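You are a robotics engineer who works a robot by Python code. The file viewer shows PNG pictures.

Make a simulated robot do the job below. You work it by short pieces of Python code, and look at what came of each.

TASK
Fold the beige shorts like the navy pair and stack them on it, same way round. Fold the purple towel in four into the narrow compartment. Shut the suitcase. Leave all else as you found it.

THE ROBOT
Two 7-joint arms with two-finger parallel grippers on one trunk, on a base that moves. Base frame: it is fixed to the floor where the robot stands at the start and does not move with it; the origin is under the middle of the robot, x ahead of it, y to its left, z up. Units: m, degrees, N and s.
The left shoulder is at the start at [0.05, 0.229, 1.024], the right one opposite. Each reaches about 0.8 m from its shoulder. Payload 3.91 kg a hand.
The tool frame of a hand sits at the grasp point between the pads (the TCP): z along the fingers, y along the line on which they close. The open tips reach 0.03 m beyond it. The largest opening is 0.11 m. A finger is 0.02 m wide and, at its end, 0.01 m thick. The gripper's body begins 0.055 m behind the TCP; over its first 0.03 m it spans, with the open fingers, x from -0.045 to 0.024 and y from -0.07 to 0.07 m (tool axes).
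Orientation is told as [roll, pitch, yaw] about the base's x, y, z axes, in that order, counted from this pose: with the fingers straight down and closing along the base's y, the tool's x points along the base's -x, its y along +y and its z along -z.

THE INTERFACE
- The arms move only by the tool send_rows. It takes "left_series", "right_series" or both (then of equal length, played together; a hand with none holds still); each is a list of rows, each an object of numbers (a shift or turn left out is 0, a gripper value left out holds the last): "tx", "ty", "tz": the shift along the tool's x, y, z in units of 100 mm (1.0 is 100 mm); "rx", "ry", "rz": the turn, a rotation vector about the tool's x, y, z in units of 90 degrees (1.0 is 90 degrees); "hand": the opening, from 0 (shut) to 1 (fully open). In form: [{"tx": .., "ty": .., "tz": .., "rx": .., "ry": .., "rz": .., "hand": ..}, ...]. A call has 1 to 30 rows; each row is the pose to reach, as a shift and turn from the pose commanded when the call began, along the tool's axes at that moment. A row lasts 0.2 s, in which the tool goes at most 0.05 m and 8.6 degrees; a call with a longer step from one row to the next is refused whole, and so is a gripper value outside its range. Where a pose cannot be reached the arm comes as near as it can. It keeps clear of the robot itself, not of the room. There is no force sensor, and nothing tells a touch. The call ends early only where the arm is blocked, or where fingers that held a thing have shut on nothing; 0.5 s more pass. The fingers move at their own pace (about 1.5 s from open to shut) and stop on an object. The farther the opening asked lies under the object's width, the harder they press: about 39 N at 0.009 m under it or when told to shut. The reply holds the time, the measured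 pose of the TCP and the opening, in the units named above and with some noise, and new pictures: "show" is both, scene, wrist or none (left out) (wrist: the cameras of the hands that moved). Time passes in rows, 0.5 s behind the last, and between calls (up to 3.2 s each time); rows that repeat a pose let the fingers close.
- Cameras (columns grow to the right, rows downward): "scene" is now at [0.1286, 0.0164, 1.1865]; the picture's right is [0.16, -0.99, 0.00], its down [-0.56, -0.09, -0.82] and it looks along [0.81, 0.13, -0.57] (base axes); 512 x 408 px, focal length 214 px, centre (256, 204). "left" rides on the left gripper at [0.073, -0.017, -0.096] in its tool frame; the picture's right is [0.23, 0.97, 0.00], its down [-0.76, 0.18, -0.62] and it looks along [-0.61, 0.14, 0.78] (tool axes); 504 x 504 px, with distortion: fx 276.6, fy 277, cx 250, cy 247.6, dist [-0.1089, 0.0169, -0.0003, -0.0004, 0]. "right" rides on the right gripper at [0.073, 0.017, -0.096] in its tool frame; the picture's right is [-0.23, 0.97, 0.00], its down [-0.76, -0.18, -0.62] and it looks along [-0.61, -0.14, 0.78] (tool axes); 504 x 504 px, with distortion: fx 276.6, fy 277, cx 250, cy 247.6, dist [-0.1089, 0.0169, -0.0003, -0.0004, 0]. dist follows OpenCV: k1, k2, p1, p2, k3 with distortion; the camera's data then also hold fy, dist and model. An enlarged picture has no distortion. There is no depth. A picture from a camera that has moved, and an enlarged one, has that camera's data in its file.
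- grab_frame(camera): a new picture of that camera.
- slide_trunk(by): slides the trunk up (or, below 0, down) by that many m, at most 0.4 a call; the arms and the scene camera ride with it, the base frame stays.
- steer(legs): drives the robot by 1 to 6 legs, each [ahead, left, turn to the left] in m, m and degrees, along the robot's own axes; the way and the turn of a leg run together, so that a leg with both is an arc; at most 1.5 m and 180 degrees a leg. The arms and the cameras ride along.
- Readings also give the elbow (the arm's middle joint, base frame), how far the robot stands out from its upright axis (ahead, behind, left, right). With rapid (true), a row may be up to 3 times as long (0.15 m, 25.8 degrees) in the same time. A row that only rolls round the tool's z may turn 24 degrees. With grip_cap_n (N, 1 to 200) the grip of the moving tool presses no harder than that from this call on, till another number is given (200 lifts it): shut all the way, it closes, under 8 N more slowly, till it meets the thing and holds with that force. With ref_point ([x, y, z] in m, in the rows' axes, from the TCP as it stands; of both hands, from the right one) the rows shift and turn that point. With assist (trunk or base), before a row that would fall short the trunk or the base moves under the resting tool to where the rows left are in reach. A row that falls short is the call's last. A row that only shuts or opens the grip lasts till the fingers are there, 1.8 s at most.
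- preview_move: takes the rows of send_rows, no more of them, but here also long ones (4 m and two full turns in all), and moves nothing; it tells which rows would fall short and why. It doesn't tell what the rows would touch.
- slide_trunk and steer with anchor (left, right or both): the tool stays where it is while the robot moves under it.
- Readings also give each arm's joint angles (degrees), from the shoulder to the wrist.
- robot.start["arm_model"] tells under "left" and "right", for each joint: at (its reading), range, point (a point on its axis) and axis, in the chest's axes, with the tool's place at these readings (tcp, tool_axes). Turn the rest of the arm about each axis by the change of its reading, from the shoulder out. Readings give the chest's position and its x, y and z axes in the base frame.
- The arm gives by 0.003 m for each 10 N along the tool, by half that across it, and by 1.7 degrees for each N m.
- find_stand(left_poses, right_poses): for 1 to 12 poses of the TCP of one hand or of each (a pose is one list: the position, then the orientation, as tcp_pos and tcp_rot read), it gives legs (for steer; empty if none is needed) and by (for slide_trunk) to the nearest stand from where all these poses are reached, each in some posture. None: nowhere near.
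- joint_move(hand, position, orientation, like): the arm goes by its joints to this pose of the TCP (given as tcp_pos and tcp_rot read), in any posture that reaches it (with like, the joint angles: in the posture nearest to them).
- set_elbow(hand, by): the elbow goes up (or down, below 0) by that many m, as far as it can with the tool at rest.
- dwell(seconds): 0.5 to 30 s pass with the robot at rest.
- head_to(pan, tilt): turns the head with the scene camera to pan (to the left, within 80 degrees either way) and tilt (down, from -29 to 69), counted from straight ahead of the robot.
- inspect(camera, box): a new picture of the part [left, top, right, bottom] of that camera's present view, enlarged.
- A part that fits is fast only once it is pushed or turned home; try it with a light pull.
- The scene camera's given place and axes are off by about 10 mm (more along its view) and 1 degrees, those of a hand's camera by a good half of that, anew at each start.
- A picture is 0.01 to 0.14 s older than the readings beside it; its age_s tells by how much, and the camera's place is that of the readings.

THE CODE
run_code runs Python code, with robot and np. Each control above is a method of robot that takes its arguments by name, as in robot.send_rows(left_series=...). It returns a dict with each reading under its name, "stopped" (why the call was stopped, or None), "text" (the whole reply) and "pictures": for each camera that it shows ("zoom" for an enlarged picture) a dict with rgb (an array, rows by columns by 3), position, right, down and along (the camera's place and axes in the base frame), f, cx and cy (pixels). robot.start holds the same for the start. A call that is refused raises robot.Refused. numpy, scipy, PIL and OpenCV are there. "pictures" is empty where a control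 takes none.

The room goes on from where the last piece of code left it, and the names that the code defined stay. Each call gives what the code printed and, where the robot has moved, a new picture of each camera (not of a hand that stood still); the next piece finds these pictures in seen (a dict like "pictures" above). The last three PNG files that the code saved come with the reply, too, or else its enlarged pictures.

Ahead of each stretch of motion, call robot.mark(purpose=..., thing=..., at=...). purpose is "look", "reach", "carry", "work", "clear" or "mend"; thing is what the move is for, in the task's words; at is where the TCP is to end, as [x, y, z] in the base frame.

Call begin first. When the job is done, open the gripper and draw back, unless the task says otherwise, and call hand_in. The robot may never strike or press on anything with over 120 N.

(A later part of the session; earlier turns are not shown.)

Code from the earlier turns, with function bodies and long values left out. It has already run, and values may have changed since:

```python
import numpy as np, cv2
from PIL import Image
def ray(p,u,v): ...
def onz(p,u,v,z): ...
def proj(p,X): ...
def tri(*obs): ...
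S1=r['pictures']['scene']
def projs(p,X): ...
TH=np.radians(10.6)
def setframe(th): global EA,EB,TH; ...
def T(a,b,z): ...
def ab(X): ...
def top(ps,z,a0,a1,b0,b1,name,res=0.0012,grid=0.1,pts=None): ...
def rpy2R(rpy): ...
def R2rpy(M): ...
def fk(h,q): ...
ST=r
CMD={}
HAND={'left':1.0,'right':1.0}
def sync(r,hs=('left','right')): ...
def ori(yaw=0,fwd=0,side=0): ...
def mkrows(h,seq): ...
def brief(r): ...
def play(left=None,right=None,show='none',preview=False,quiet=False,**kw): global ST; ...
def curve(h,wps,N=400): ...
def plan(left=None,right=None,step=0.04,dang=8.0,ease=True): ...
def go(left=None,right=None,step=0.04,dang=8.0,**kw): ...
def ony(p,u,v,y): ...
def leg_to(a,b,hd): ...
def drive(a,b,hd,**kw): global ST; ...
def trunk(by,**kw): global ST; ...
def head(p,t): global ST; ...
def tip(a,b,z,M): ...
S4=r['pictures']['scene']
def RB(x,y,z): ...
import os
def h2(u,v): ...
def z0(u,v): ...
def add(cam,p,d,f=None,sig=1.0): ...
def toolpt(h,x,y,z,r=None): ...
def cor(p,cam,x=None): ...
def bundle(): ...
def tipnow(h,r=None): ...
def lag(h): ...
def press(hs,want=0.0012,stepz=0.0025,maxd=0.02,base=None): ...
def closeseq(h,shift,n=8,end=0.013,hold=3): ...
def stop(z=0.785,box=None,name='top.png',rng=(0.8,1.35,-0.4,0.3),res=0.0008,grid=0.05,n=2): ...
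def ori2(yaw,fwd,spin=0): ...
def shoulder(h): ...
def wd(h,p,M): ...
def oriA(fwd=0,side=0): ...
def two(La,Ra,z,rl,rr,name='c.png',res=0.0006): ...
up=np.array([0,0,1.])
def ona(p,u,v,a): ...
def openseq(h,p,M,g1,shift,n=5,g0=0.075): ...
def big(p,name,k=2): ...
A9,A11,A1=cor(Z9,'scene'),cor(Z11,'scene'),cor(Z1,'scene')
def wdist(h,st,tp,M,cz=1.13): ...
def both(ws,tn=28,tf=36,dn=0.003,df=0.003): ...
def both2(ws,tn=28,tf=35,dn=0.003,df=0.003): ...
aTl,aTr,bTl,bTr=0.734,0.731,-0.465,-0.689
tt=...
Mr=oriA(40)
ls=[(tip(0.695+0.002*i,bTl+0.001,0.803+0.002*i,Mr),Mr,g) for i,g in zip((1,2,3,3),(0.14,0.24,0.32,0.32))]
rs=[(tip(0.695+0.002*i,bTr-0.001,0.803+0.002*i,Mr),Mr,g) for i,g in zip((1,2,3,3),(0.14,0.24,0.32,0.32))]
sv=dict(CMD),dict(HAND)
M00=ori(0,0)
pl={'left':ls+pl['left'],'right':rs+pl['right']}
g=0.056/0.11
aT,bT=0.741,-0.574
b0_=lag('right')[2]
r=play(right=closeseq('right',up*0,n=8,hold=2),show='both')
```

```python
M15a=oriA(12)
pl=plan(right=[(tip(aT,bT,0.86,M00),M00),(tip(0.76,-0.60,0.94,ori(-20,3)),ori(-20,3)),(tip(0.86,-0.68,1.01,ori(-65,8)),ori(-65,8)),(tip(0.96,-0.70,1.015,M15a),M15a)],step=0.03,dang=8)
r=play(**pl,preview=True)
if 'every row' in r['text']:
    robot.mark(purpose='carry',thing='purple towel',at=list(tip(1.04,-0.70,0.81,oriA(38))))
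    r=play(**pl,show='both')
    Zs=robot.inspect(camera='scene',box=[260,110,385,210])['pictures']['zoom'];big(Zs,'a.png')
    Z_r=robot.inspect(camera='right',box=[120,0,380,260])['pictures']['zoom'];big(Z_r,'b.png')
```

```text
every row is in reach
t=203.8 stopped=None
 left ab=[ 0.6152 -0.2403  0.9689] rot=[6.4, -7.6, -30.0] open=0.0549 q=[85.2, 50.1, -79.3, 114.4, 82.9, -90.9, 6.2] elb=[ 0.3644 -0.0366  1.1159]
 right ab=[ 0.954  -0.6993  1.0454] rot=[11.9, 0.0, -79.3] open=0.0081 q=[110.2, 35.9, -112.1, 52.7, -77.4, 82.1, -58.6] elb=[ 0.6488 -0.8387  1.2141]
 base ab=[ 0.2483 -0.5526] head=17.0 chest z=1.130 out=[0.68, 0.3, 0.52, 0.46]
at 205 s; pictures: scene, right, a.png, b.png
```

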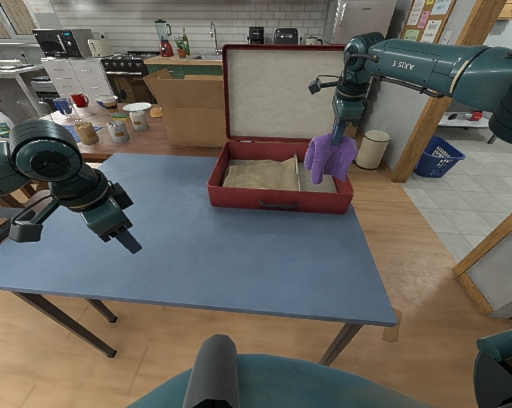

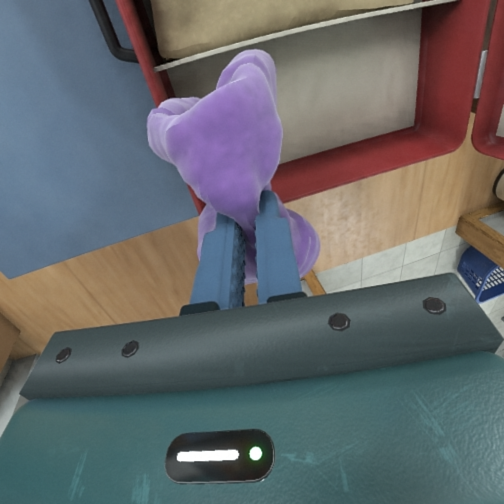

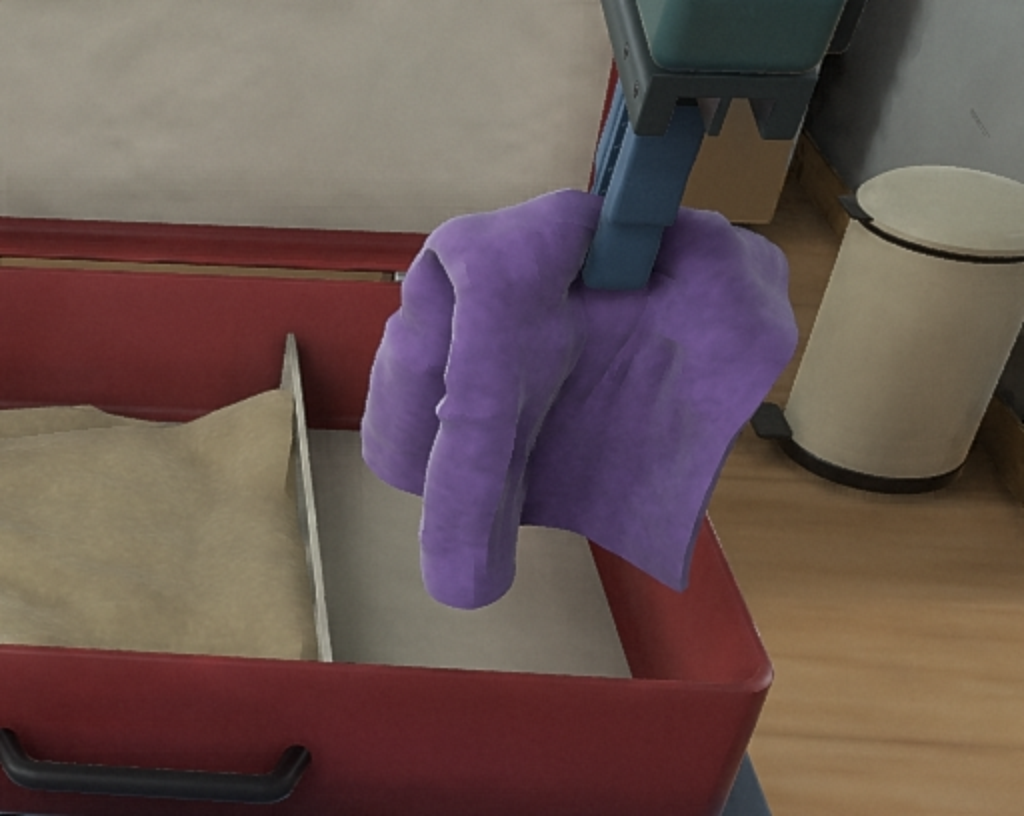

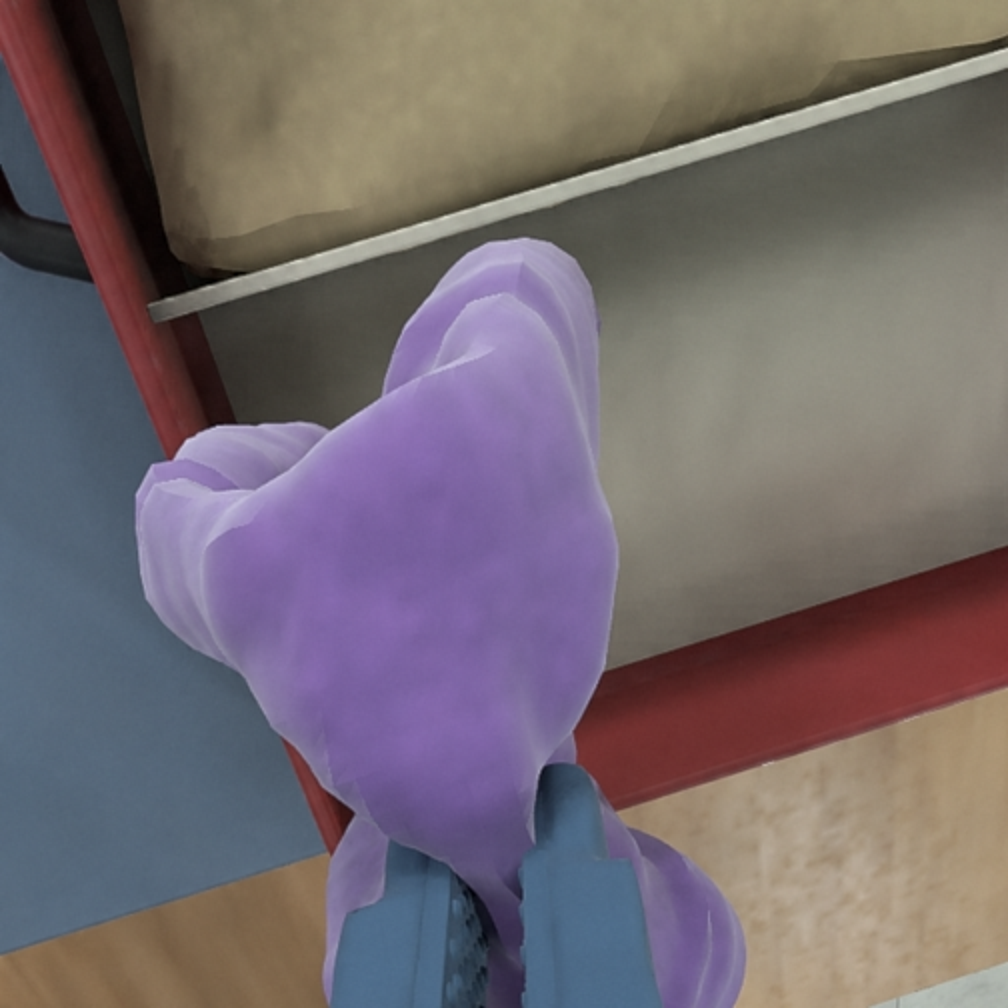

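```python
Rc=cor(seen['right'],'right')
print('right wall foot',ab(onz(Rc,290,161,0.782)),ab(onz(Rc,415,126,0.782)),'back',ab(onz(Rc,421,15,0.782)))
print('divider',ab(onz(Rc,160,68,0.836)),ab(onz(Rc,440,4,0.836)),'front rim',ab(onz(Rc,133,50,0.868)),'right rim',ab(onz(Rc,400,178,0.868)))
r=drive(0.42,-0.545,17)
print(tipnow('right'))
```

```text
right wall foot [ 1.0517 -0.7784  0.782 ] [ 1.2534 -0.7788  0.782 ] back [ 1.2505 -0.6366  0.782 ]
divider [ 0.9275 -0.626   0.836 ] [ 1.2295 -0.6278  0.836 ] front rim [ 0.9138 -0.6072  0.868 ] right rim [ 1.167  -0.8043  0.868 ]
leg [ 0.166 -0.043  0.   ] took 3.6
t=207.4 stopped=None
 left ab=[ 0.7851 -0.2284  0.9692] rot=[6.4, -7.6, -29.7] open=0.0549 q=[85.2, 50.1, -79.3, 114.4, 82.9, -90.9, 6.2] elb=[ 0.5341 -0.0268  1.1159]
 right ab=[ 1.1257 -0.6872  1.0452] rot=[12.0, -0.1, -79.3] open=0.0081 q=[110.2, 36.0, -112.2, 53.0, -77.5, 81.9, -58.3] elb=[ 0.821  -0.8271  1.2131]
 base ab=[ 0.4205 -0.5365] head=17.4 chest z=1.130 out=[0.68, 0.3, 0.52, 0.46]
[ 1.1319 -0.6872  1.0159]
at 208 s; pictures: scene, right, left
```

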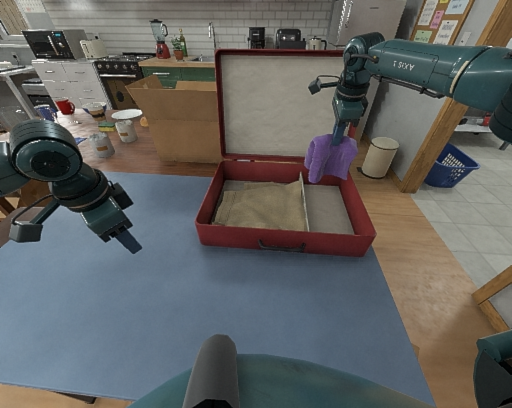

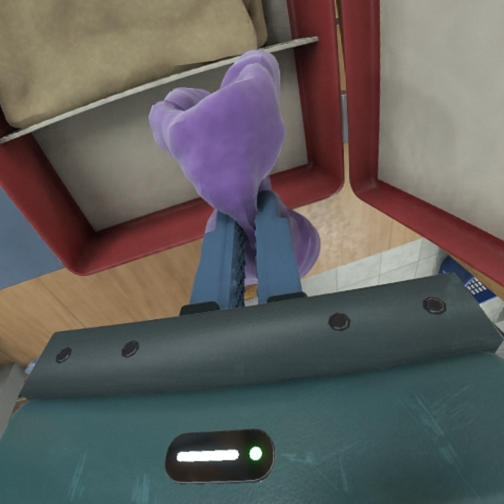

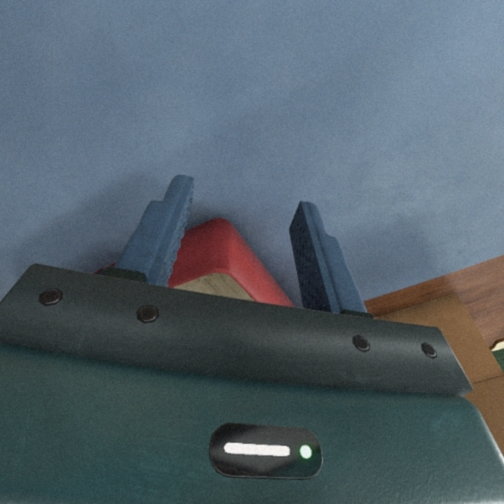

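```python
bC=-0.703
pl=plan(right=[(tip(1.165,bC,0.97,oriA(22)),oriA(22)),(tip(1.175,bC,0.905,oriA(32)),oriA(32))],step=0.025,dang=6)
r=play(**pl,preview=True)
if 'every row' in r['text']:
    r=play(**pl,show='both')
    Zs=robot.inspect(camera='scene',box=[280,140,390,240])['pictures']['zoom'];big(Zs,'a.png')
```

```text
every row is in reach
t=211.7 stopped=None
 left ab=[ 0.7858 -0.2285  0.9689] rot=[6.4, -7.6, -29.7] open=0.0549 q=[85.2, 50.1, -79.3, 114.4, 82.9, -90.9, 6.2] elb=[ 0.5347 -0.0258  1.1159]
 right ab=[ 1.1593 -0.7026  0.9298] rot=[32.2, 0.1, -79.6] open=0.0076 q=[101.1, 44.0, -118.0, 68.6, -99.7, 50.8, -40.0] elb=[ 0.8176 -0.8662  1.1661]
 base ab=[ 0.4209 -0.5365] head=17.4 chest z=1.130 out=[0.69, 0.3, 0.52, 0.5]
at 212 s; pictures: scene, right, a.png
```

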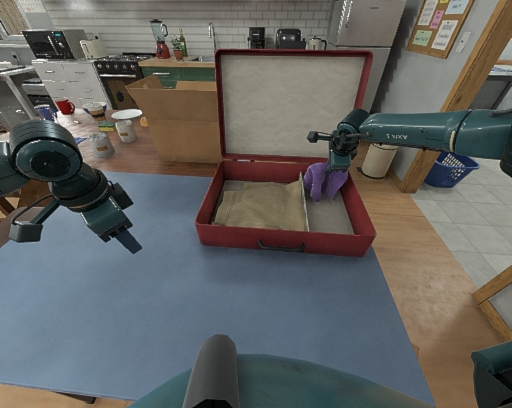

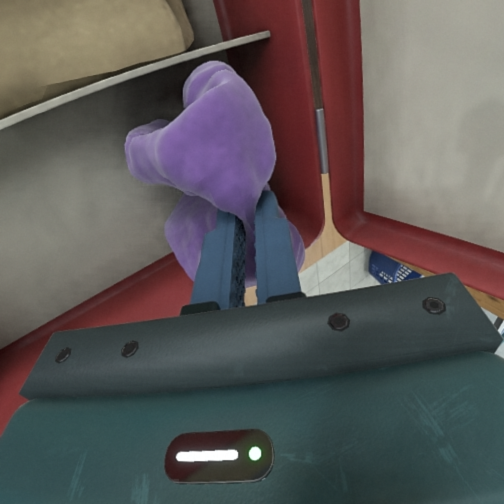

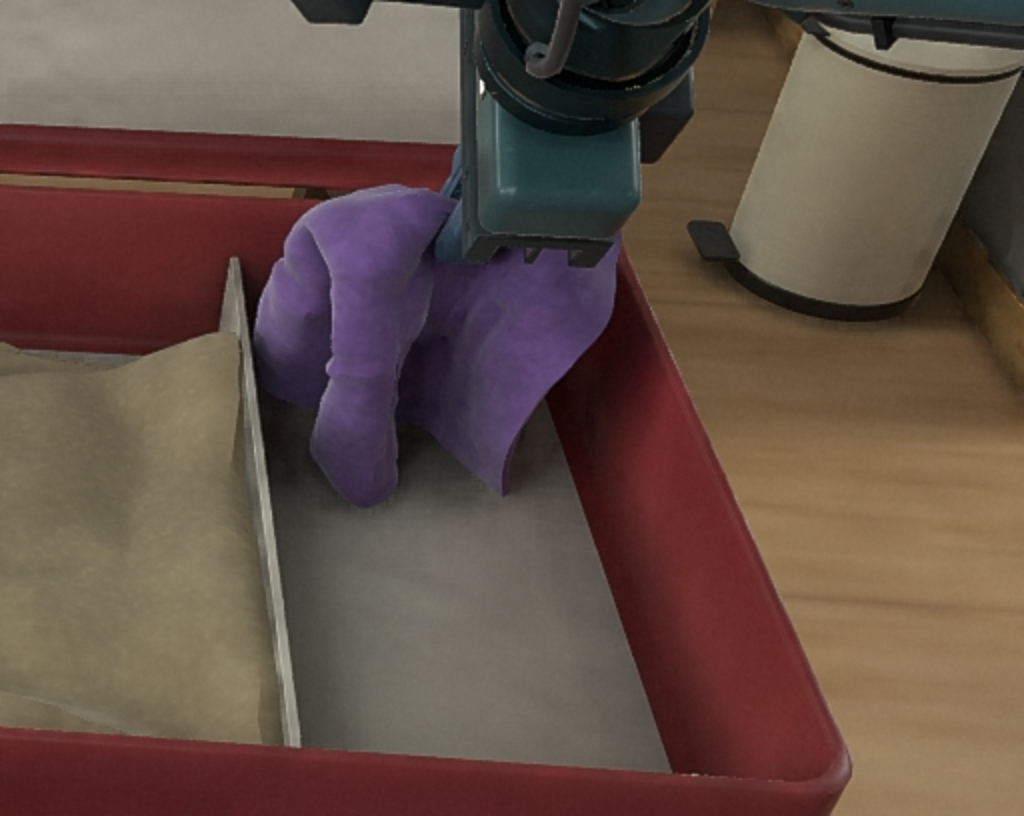

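```python
W=[(1.182,0.903,17),(1.135,0.872,17),(1.085,0.838,25),(1.05,0.816,33),(1.032,0.812,35)]
pl=plan(right=[(tip(a,bC,z,oriA(t)),oriA(t)) for a,z,t in W],step=0.014,dang=6)
r=play(**pl,preview=True)
if 'every row' in r['text']:
    robot.mark(purpose='carry',thing='purple towel',at=list(pl['right'][-1][0]))
    r=play(**pl,show='both')
    Zs=robot.inspect(camera='scene',box=[280,150,390,250])['pictures']['zoom'];big(Zs,'a.png')
    Z_r=robot.inspect(camera='right',box=[130,30,410,310])['pictures']['zoom'];big(Z_r,'b.png')
```

```text
every row is in reach
t=215.5 stopped=None
 left ab=[ 0.7857 -0.2285  0.9688] rot=[6.4, -7.6, -29.7] open=0.0549 q=[85.2, 50.1, -79.3, 114.4, 82.9, -90.8, 6.2] elb=[ 0.5347 -0.0258  1.1159]
 right ab=[ 1.015  -0.7032  0.8366] rot=[35.1, 0.1, -79.5] open=0.0070 q=[94.6, 59.1, -122.3, 106.3, -136.6, 53.6, -2.1] elb=[ 0.7784 -0.9351  1.134 ]
 base ab=[ 0.4209 -0.5365] head=17.4 chest z=1.130 out=[0.55, 0.3, 0.52, 0.56]
at 217 s; pictures: scene, right, a.png, b.png
```

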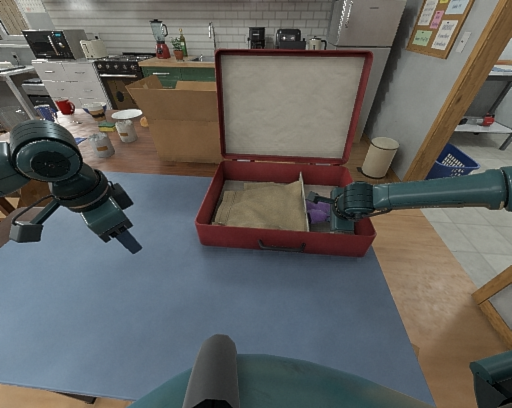

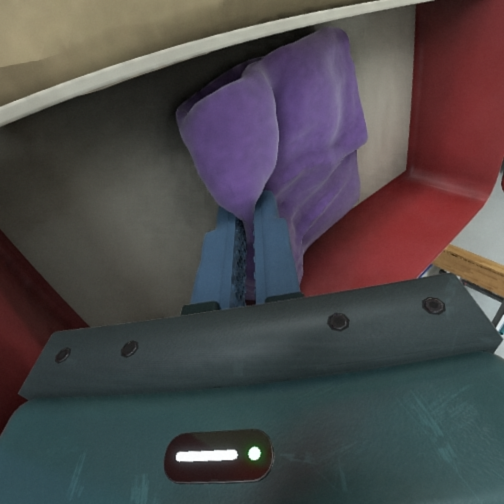

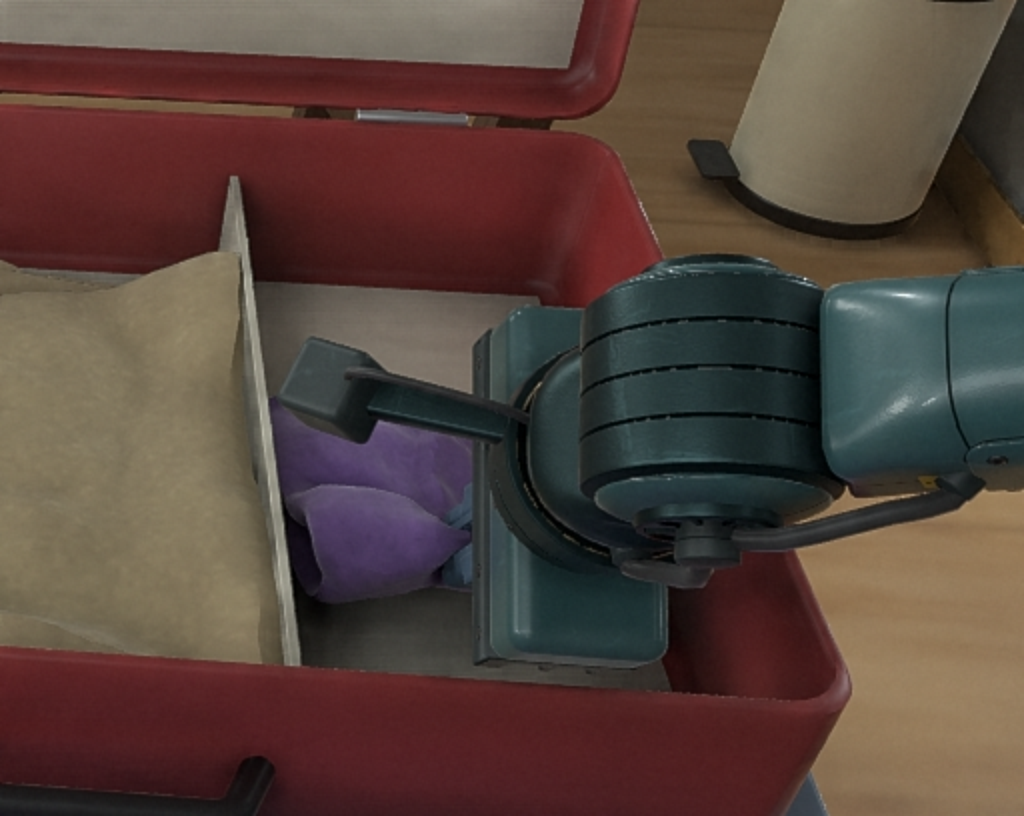

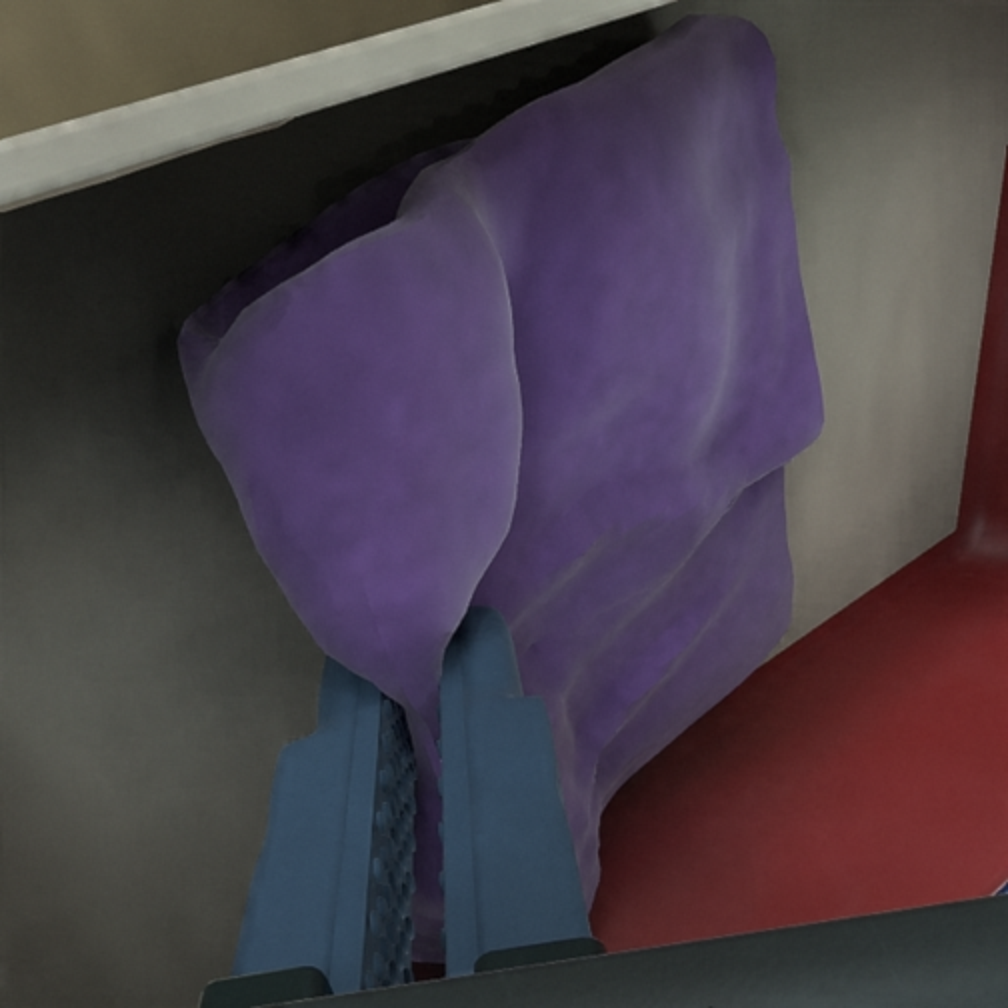

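```python
robot.mark(purpose='clear',thing='purple towel',at=list(tip(1.02,-0.70,0.95,oriA(10))))
sq=[(tip(1.034,bC,0.813,oriA(33)),oriA(33),0.17),(tip(1.035,bC,0.815,oriA(29)),oriA(29),0.3),(tip(1.034,bC,0.817,oriA(23)),oriA(23),0.38),(tip(1.025,bC,0.82,oriA(17)),oriA(17),0.38),
    (tip(1.012,bC,0.827,oriA(12)),oriA(12),0.38),(tip(1.004,bC,0.845,oriA(10)),oriA(10),0.38),(tip(1.006,bC,0.875,oriA(10)),oriA(10),0.38),(tip(1.02,bC,0.91,oriA(10)),oriA(10),0.38),(tip(1.04,bC,0.935,oriA(10)),oriA(10),0.38)]
r=play(right=sq,preview=True)
if 'every row' in r['text']:
    r=play(right=sq,show='both')
    Zs=robot.inspect(camera='scene',box=[285,170,375,245])['pictures']['zoom'];big(Zs,'a.png')
    Z_r=robot.inspect(camera='right',box=[130,0,410,280])['pictures']['zoom'];big(Z_r,'b.png')
    _=top(cor(Z_r,'right'),0.795,0.9,1.27,-0.82,-0.55,'c.png',res=0.0005,grid=0.05)
```

```text
every row is in reach
t=219.7 stopped=None
 left ab=[ 0.7857 -0.2285  0.9689] rot=[6.4, -7.6, -29.7] open=0.0549 q=[85.3, 50.1, -79.2, 114.4, 82.9, -90.9, 6.2] elb=[ 0.5347 -0.0258  1.1159]
 right ab=[ 1.035  -0.7029  0.9652] rot=[10.1, 0.0, -79.3] open=0.0417 q=[109.7, 53.3, -114.6, 87.3, -85.6, 75.5, -40.5] elb=[ 0.7879 -0.9115  1.189 ]
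 base ab=[ 0.4209 -0.5365] head=17.4 chest z=1.129 out=[0.59, 0.3, 0.52, 0.53]
at 220 s; pictures: scene, right, a.png, b.png, c.png
```

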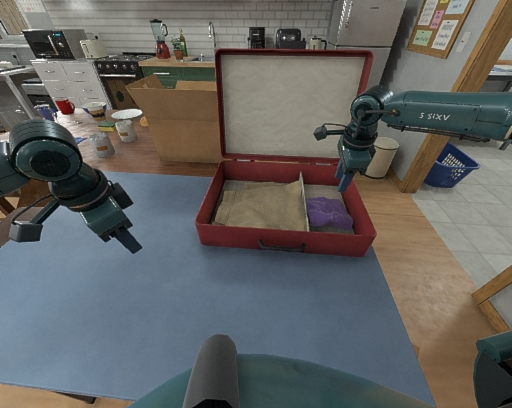

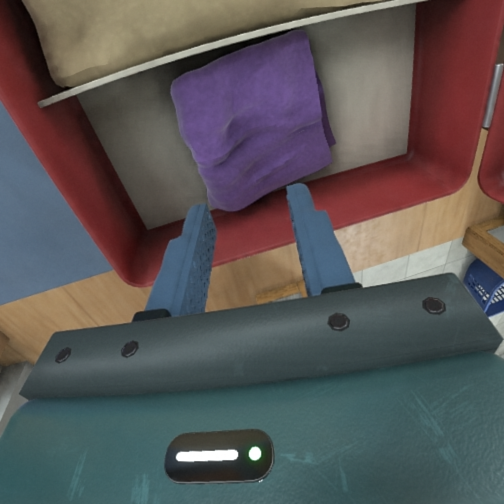

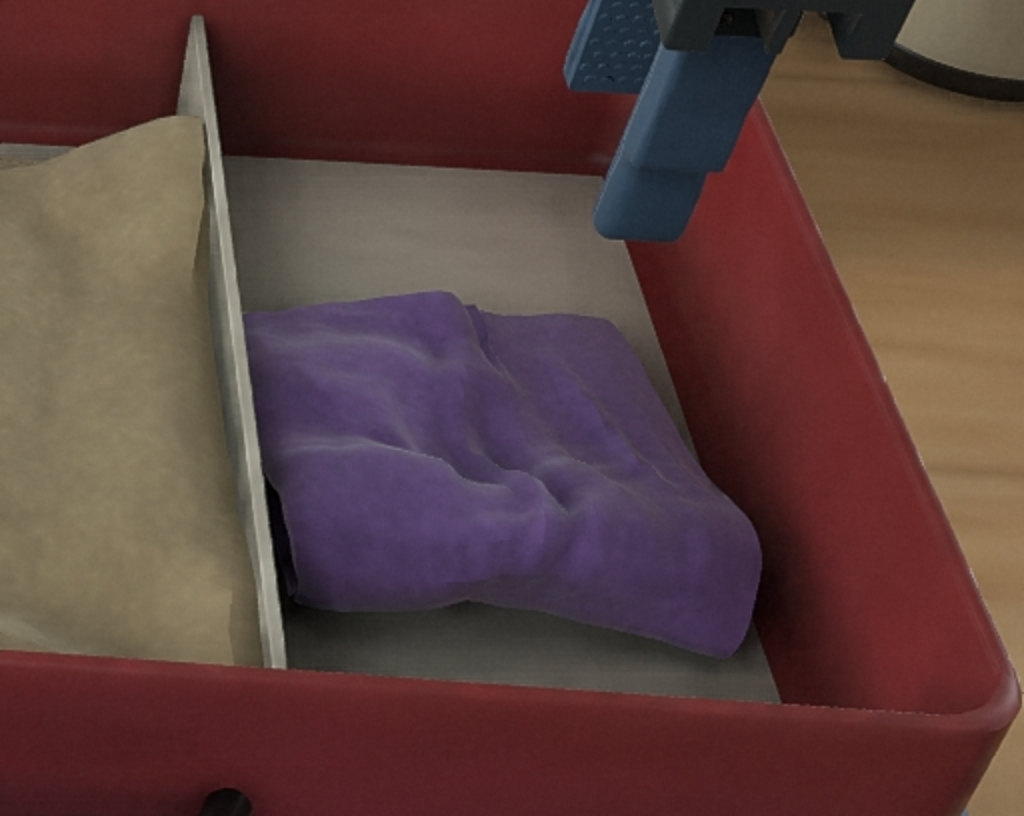

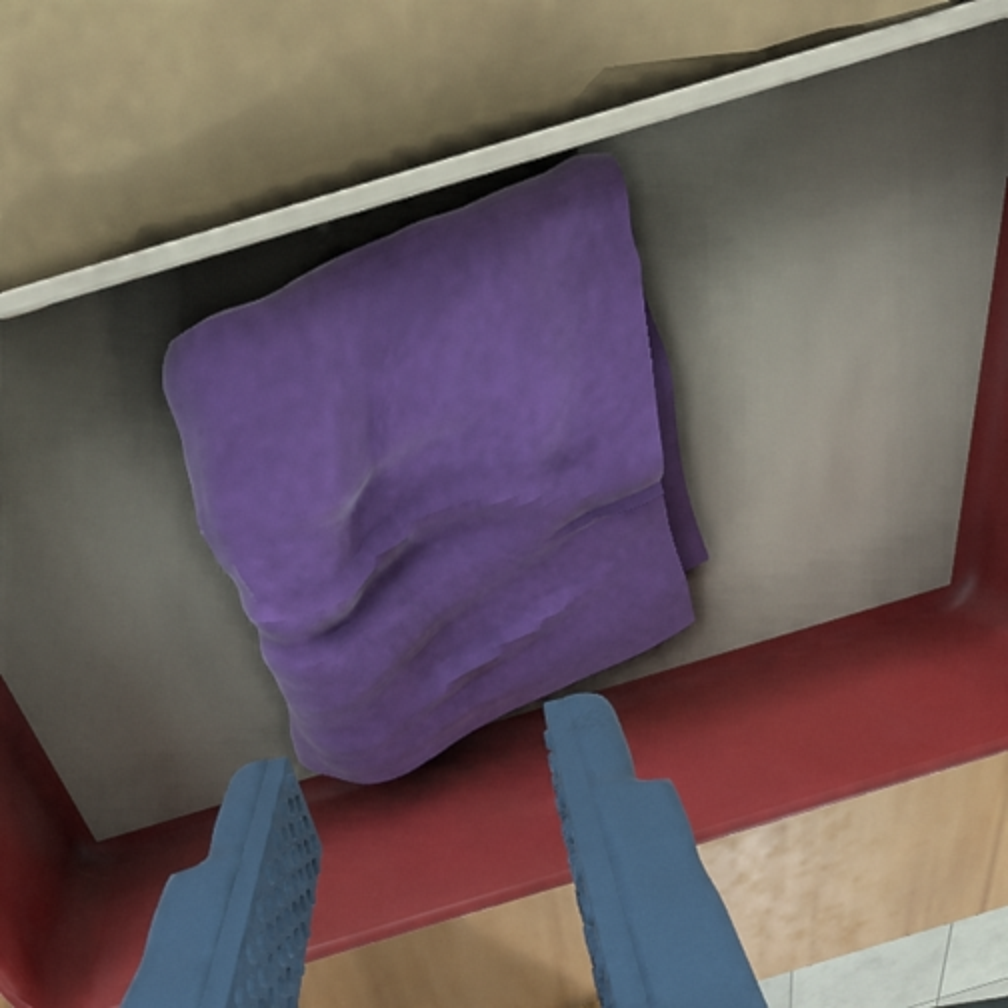

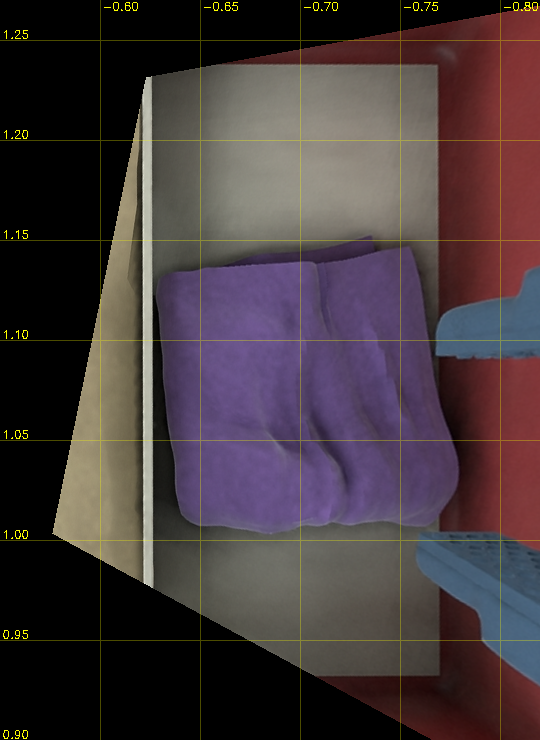

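```python
Sc=cor(Zs,'scene');Rc=cor(Z_r,'right')
for nm,s_,r_ in(('mound',(450,293),(661,470)),('top corner',(610,320),(694,622)),('low corner',(478,305),(707,557)),('ridge',(530,478),(345,612)),('right loop',(752,535),(385,782))):
    X,e=tri((Sc,*h2(*s_)),(Rc,*h2(*r_)));print(nm,ab(X),e)
Z12=robot.inspect(camera='scene',box=[200,35,390,185])['pictures']['zoom'];big(Z12,'a.png')
```

```text
mound [ 1.1327 -0.7001  0.8105] [0.0005, 0.0005]
top corner [ 1.1489 -0.7576  0.7901] [0.0002, 0.0002]
low corner [ 1.15   -0.7238  0.7962] [0.0098, 0.0098]
ridge [ 1.0362 -0.7081  0.8206] [0.0018, 0.0018]
right loop [ 1.0329 -0.7721  0.8065] [0.0009, 0.0009]
at 220 s; pictures: a.png
```

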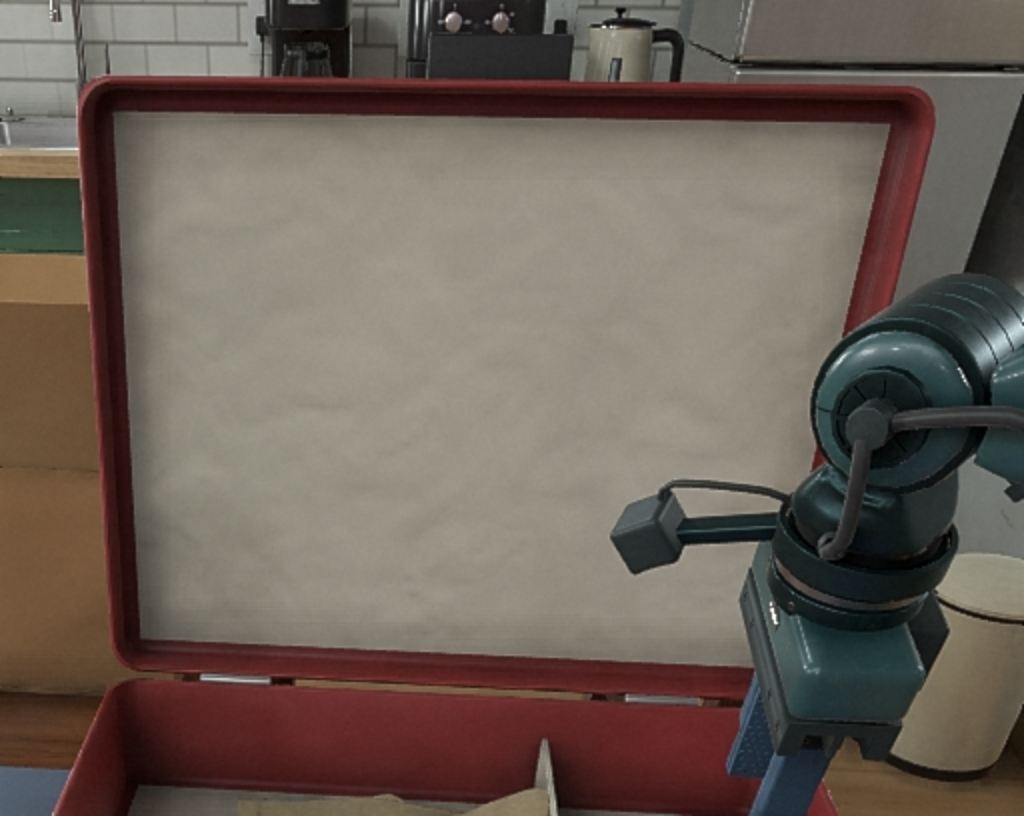

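```python
MV=oriA(0)
robot.mark(purpose='work',thing='purple towel',at=list(tip(1.075,-0.692,0.798,MV)))
r=go(right=[(tip(1.075,-0.692,0.85,MV),MV,0.72),(tip(1.075,-0.692,0.798,MV),MV,0.72)],step=0.025)
print(tipnow('right'),lag('right'))
robot.mark(purpose='clear',thing='purple towel',at=list(tip(1.03,-0.70,0.95,oriA(5))))
r=go(right=[(tip(1.073,-0.692,0.88,MV),MV,0.7),(tip(1.04,-0.70,0.95,oriA(5)),oriA(5),0.62)],step=0.04,show='both')
Zs=robot.inspect(camera='scene',box=[195,160,385,260])['pictures']['zoom'];big(Zs,'a.png')
_=top(cor(r['pictures']['right'],'right'),0.795,0.9,1.27,-0.82,-0.55,'c.png',res=0.0005,grid=0.05)
robot.mark(purpose='look',thing='suitcase',at=list(CMD['right'][0]))
S7=head(-75,42)
_=top(cor(S7,'scene'),0.0,-0.5,1.8,-2.3,-0.5,'b.png',res=0.003,grid=0.2)
```

```text
t=221.4 stopped=None
 left ab=[ 0.7853 -0.2285  0.9691] rot=[6.5, -7.6, -29.7] open=0.0549 q=[85.2, 50.1, -79.3, 114.4, 82.8, -90.8, 6.2] elb=[ 0.5347 -0.0258  1.1159]
 right ab=[ 1.0755 -0.6918  0.8302] rot=[0.0, -0.2, -79.4] open=0.0787 q=[89.8, 37.9, -114.6, 57.2, -76.3, 69.5, -55.8] elb=[ 0.8316 -0.8343  1.1212]
 base ab=[ 0.4209 -0.5365] head=17.4 chest z=1.131 out=[0.64, 0.3, 0.52, 0.47]
[ 1.0755 -0.6919  0.8002] [0.0005 0.0002 0.0022]
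t=223.3 stopped=None
 left ab=[ 0.7858 -0.2284  0.9689] rot=[6.4, -7.6, -29.7] open=0.0549 q=[85.2, 50.1, -79.3, 114.4, 82.9, -90.9, 6.2] elb=[ 0.5347 -0.0258  1.1159]
 right ab=[ 1.038  -0.7003  0.9801] rot=[4.9, 0.0, -79.2] open=0.0686 q=[110.2, 50.1, -114.1, 80.9, -79.4, 80.5, -45.0] elb=[ 0.7957 -0.8966  1.1961]
 base ab=[ 0.4209 -0.5365] head=17.4 chest z=1.130 out=[0.6, 0.3, 0.52, 0.52]
at 225 s; pictures: scene, right, a.png, c.png, b.png
```

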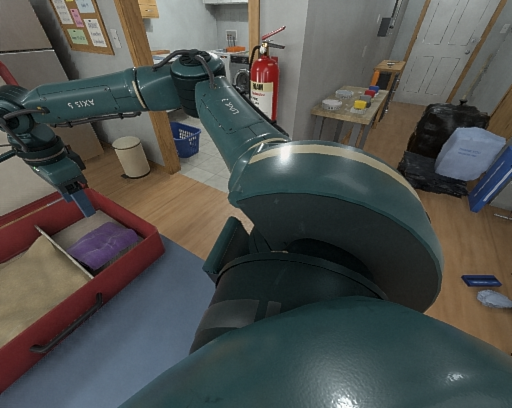

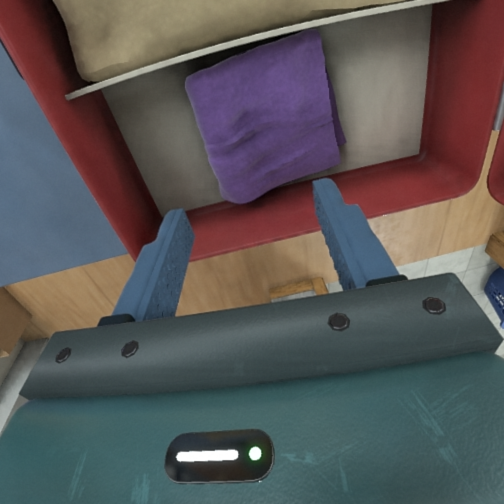

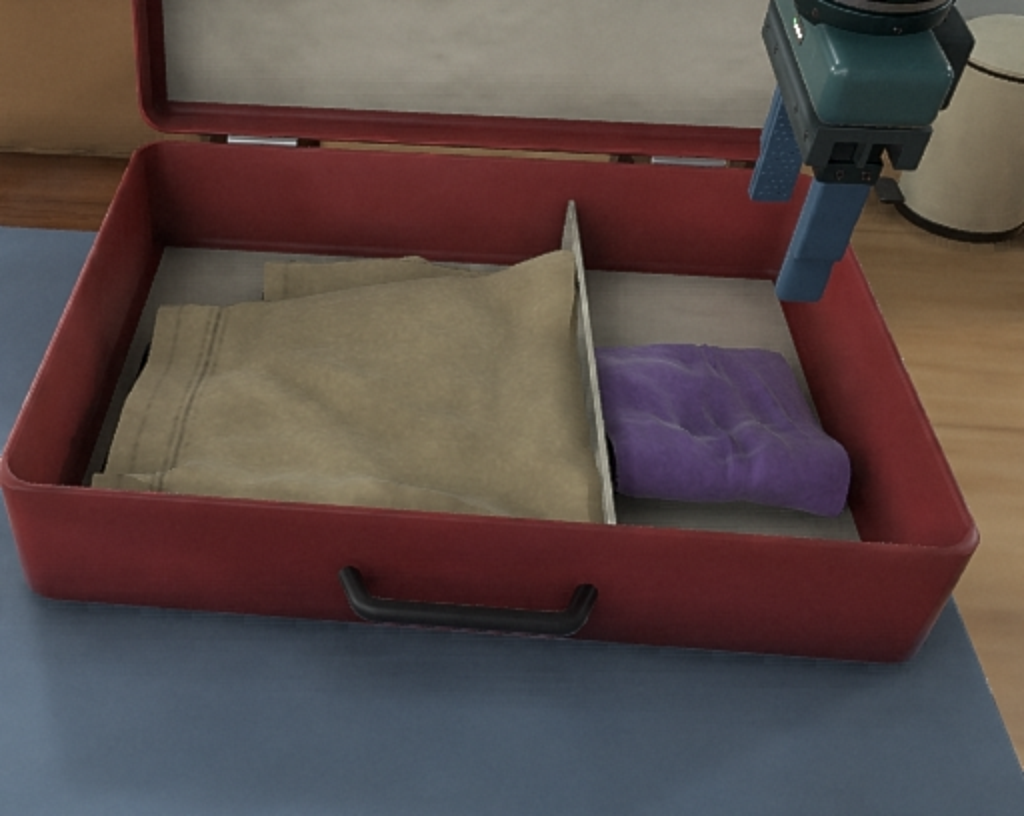

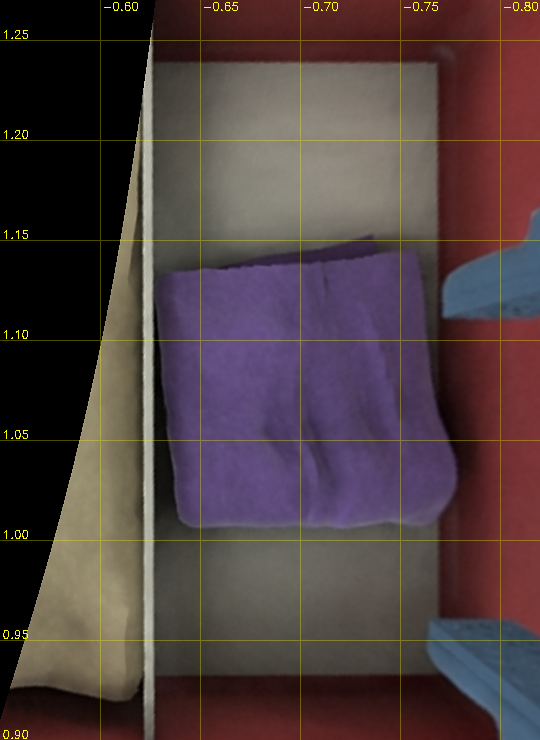

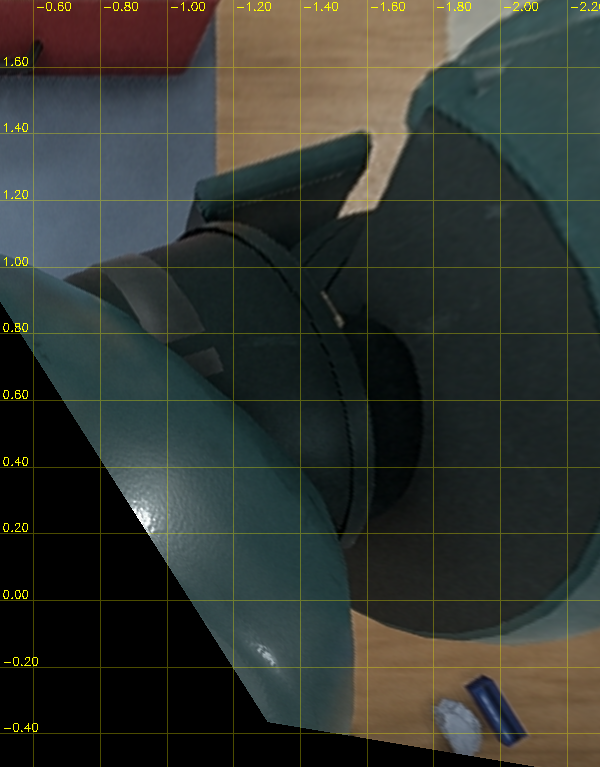

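```python
c1,c4,c7=cor(S1,'scene'),cor(S4,'scene'),cor(S7,'scene')
for nm,o in(('ext top',[(c1,451,101),(c7,265,48)]),('ext mid',[(c1,432,142),(c4,493,143),(c7,264,92)])):
    X,e=tri(*o);print(nm,ab(X),e)
_=top([c1],0.0,-0.2,2.0,-2.4,-0.5,'t1.png',res=0.004,grid=0.2);_=top([c4],0.0,-0.2,2.0,-2.4,-0.5,'t2.png',res=0.004,grid=0.2)
Image.fromarray(np.hstack([np.array(Image.open('t1.png')),np.array(Image.open('t2.png'))])).save('a.png');os.remove('t1.png');os.remove('t2.png')
A12=cor(Z12,'scene')
F={'lining TR':[(A9,657,66),(A11,1002,68),(A1,625,59),(A12,890,124)],'lining TL':[(A9,193,90),(A11,472,60),(A1,170,86),(A12,114,112)],'lining BL':[(A9,206,441),(A11,404,403),(A1,200,446),(A12,140,639)],
   'hingeL':[(A9,285,460),(A11,476,430),(A1,285,461),(A12,235,680)],'hingeR':[(A9,555,430),(A11,762,443),(A1,561,422),(A12,662,699)],'rimTR':[(A9,683,54),(A1,650,47),(A12,928,94)]}
for k,v in F.items():
    X,e=tri(*[(p,*h2(u,v_)) for p,u,v_ in v]);print(k,ab(X),e)
```

```text
ext top [ 1.2256 -1.8322  1.1665] [0.0042, 0.0042]
ext mid [ 0.7401 -1.0031  1.1418] [0.0234, 0.0333, 0.0288]
lining TR [ 1.3533 -0.7788  1.1894] [0.0005, 0.0024, 0.001, 0.0018]
lining TL [ 1.3539 -0.3277  1.193 ] [0.0012, 0.0029, 0.002, 0.0018]
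lining BL [ 1.2951 -0.3243  0.8774] [0.0006, 0.0033, 0.002, 0.0017]
hingeL [ 1.2606 -0.3995  0.8656] [0.0007, 0.0021, 0.0012, 0.0022]
hingeR [ 1.265  -0.7022  0.8618] [0.0002, 0.0024, 0.001, 0.0028]
rimTR [ 1.3216 -0.7839  1.2062] [0.0009, 0.0014, 0.0022]
at 225 s; pictures: a.png
```

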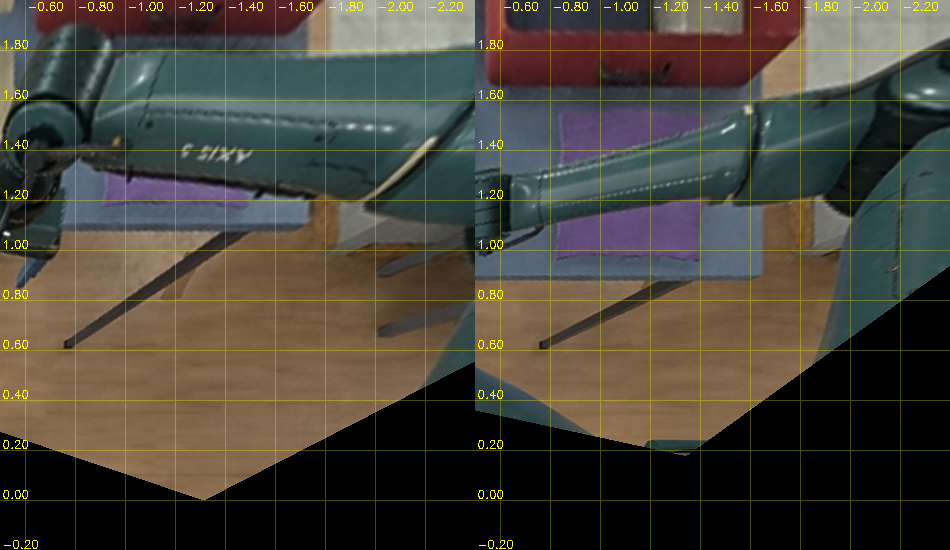

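```python
def legs_to(poses):
    x,y,h0=ST['robot x, y, heading'];cur=np.array([x,y]);out=[]
    for a,b,hd in poses:
        tg=T(a,b,0)[:2];d=tg-cur;h0r=np.radians(h0)
        d=np.array([[np.cos(h0r),np.sin(h0r)],[-np.sin(h0r),np.cos(h0r)]])@d
        dth=np.degrees(TH)+hd-h0;t=np.radians(dth)
        V=np.eye(2) if abs(t)<1e-4 else np.array([[np.sin(t)/t,-(1-np.cos(t))/t],[(1-np.cos(t))/t,np.sin(t)/t]])
        v=np.linalg.solve(V,d);out.append([float(v[0]),float(v[1]),float(dth)]);cur=tg;h0+=dth
    return out
robot.mark(purpose='reach',thing='suitcase',at=list(T(1.33,-0.80,1.14)))
_=head(-22,32)
L=legs_to([(0.23,-0.62,17),(0.27,-1.05,35),(0.57,-1.18,55)]);print(np.round(L,3))
r=robot.steer(legs=L);ST=r;brief(r);sync(r)
S8=r['pictures']['scene']
u,v=proj(S8,T(1.2,-0.65,1.0))
Z13=robot.inspect(camera='scene',box=[int(u-100),int(v-80),int(u+100),int(v+80)])['pictures']['zoom'];big(Z13,'a.png')
```

```text
[[-0.207 -0.023 -0.4  ]
 [-0.153 -0.406 18.   ]
 [ 0.121 -0.306 20.   ]]
t=235.0 stopped=None
 left ab=[ 0.663 -0.708  0.969] rot=[6.4, -7.6, 8.4] open=0.0549 q=[85.2, 50.1, -79.3, 114.4, 82.9, -90.9, 6.2] elb=[ 0.3401 -0.7046  1.116 ]
 right ab=[ 1.1525 -0.923   0.9798] rot=[4.9, 0.0, -41.0] open=0.0686 q=[110.1, 50.0, -114.1, 80.8, -79.4, 80.5, -45.1] elb=[ 1.0839 -1.2274  1.196 ]
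 base ab=[ 0.5665 -1.1795] head=55.7 chest z=1.130 out=[0.6, 0.3, 0.52, 0.52]
at 235 s; pictures: scene, right, left, a.png
```

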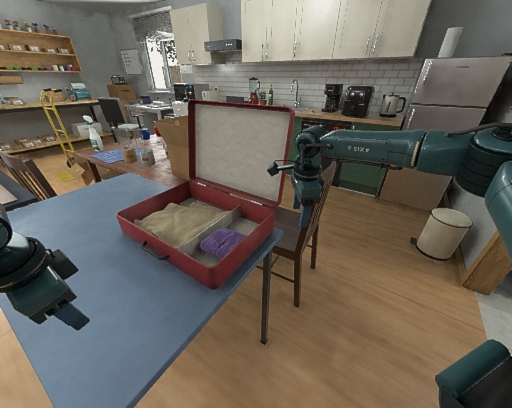

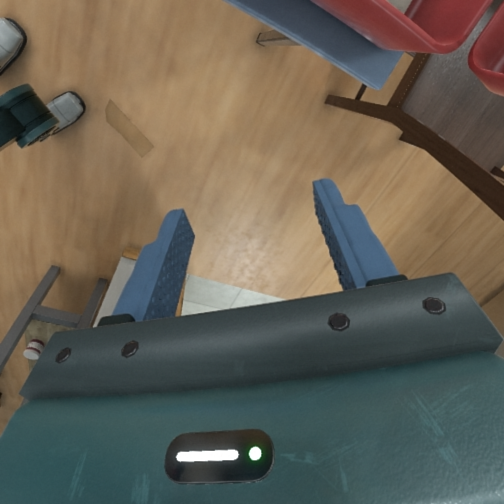

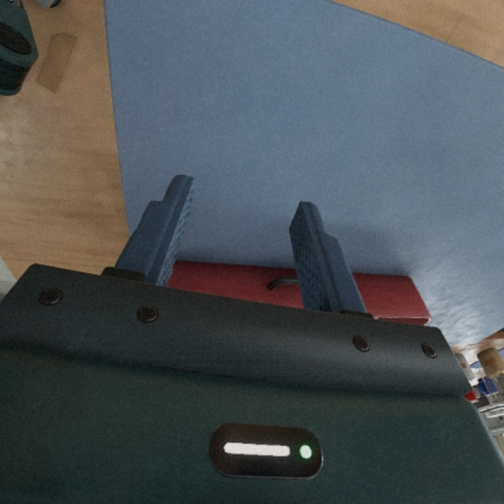

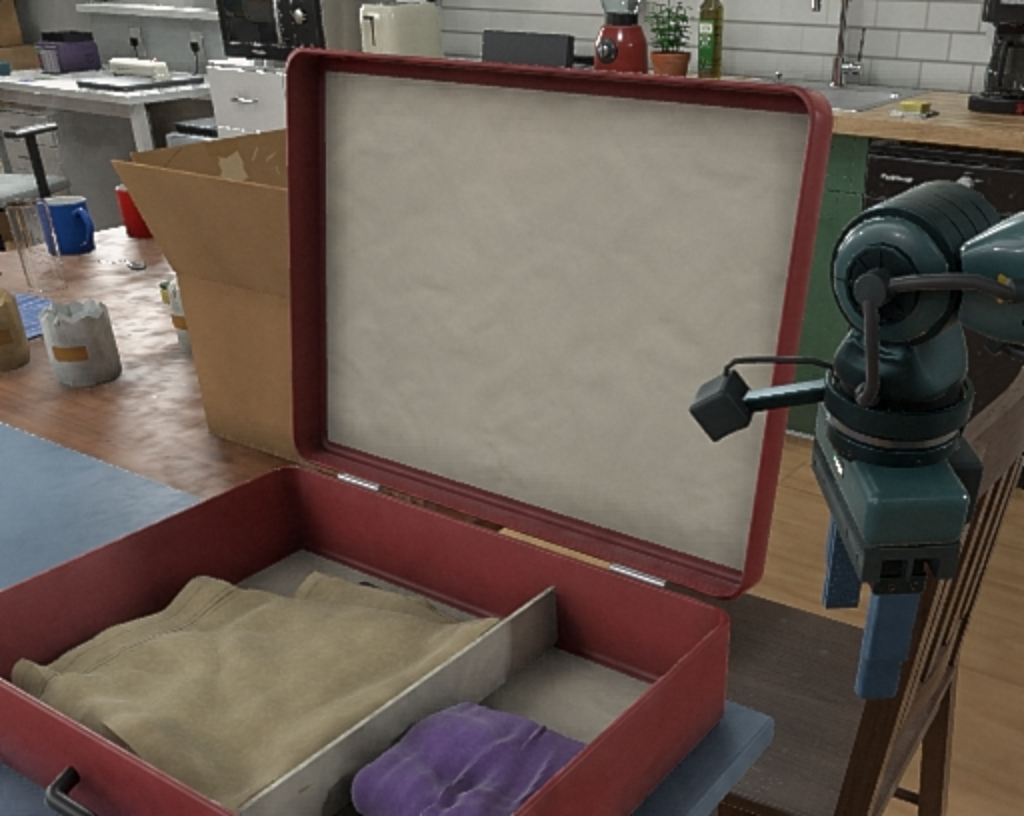

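```python
A13=cor(Z13,'scene')
F['lining TL'].append((A13,326,72));F['lining BL'].append((A13,328,441));F['hingeL'].append((A13,358,482));F['hingeR'].append((A13,638,575))
F['div top']=[(A9,485,467),(A1,493,463),(A12,544,740),(A13,553,588)]
for k,v in F.items():
    if k in('lining TR','rimTR'): continue
    X,e=tri(*[(p,*h2(u,v_)) for p,u,v_ in v]);print(k,ab(X),e)
def onb(p,u,v,b):
    o,d=ray(p,u,v);return ab(o+d*(b-o@EB)/(d@EB))
for bb in(-0.785,-0.79):
    print(bb,'rim',[onb(A13,*h2(*uv),bb) for uv in((811,120),(780,340),(746,572))],'back',[onb(A13,*h2(*uv),bb) for uv in((831,120),(800,340),(763,570))],'base rim',onb(A13,*h2(715,622),bb),onb(A13,*h2(540,790),bb))
print('right edge from the front',[ona(A12,*h2(*uv),a) for uv,a in(((933,125),1.322),((905,255),1.30))])
Rc=cor(seen['right'],'right');c8=cor(S8,'scene')
print('chair foot',ab(onz(Rc,328,100,0)),ab(onz(c8,297,306,0)),ab(onz(c8,314,268,0)))
print('chair top if b=-0.95',onb(c8,320,190,-0.95),onb(c8,335,160,-0.95))
Z14=robot.inspect(camera='scene',box=[260,130,380,320])['pictures']['zoom'];big(Z14,'a.png')
```

```text
lining TL [ 1.3548 -0.3279  1.1932] [0.0015, 0.0032, 0.0017, 0.0015, 0.0015]
lining BL [ 1.2969 -0.3245  0.8771] [0.0007, 0.0039, 0.0017, 0.0011, 0.0022]
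hingeL [ 1.2611 -0.3995  0.8663] [0.0015, 0.0029, 0.0012, 0.0013, 0.0035]
hingeR [ 1.2633 -0.7008  0.8638] [0.0011, 0.0033, 0.0017, 0.0021, 0.0039]
div top [ 1.2562 -0.6227  0.8323] [0.0009, 0.0014, 0.0011, 0.0018]
-0.785 rim [array([ 1.3372, -0.785 ,  1.1921]), array([ 1.3131, -0.785 ,  1.0559]), array([ 1.2812, -0.785 ,  0.889 ])] back [array([ 1.3678, -0.785 ,  1.1885]), array([ 1.3452, -0.785 ,  1.047 ]), array([ 1.3094, -0.785 ,  0.8769])] base rim [ 1.2367 -0.785   0.8692] [ 1.0318 -0.785   0.8631]
-0.79 rim [array([ 1.3265, -0.79  ,  1.1938]), array([ 1.3028, -0.79  ,  1.0597]), array([ 1.2714, -0.79  ,  0.8954])] back [array([ 1.3566, -0.79  ,  1.1902]), array([ 1.3343, -0.79  ,  1.0509]), array([ 1.2991, -0.79  ,  0.8835])] base rim [ 1.2276 -0.79    0.8759] [ 1.0259 -0.79    0.87  ]
right edge from the front [array([ 1.322 , -0.792 ,  1.1943]), array([ 1.3   , -0.7899,  1.1354])]
chair foot [ 1.5304 -0.8422  0.    ] [ 1.523  -0.8438  0.    ] [ 1.8956 -0.8208  0.    ]
chair top if b=-0.95 [ 1.2207 -0.95    1.0115] [ 1.3354 -0.95    1.0681]
at 235 s; pictures: a.png
```

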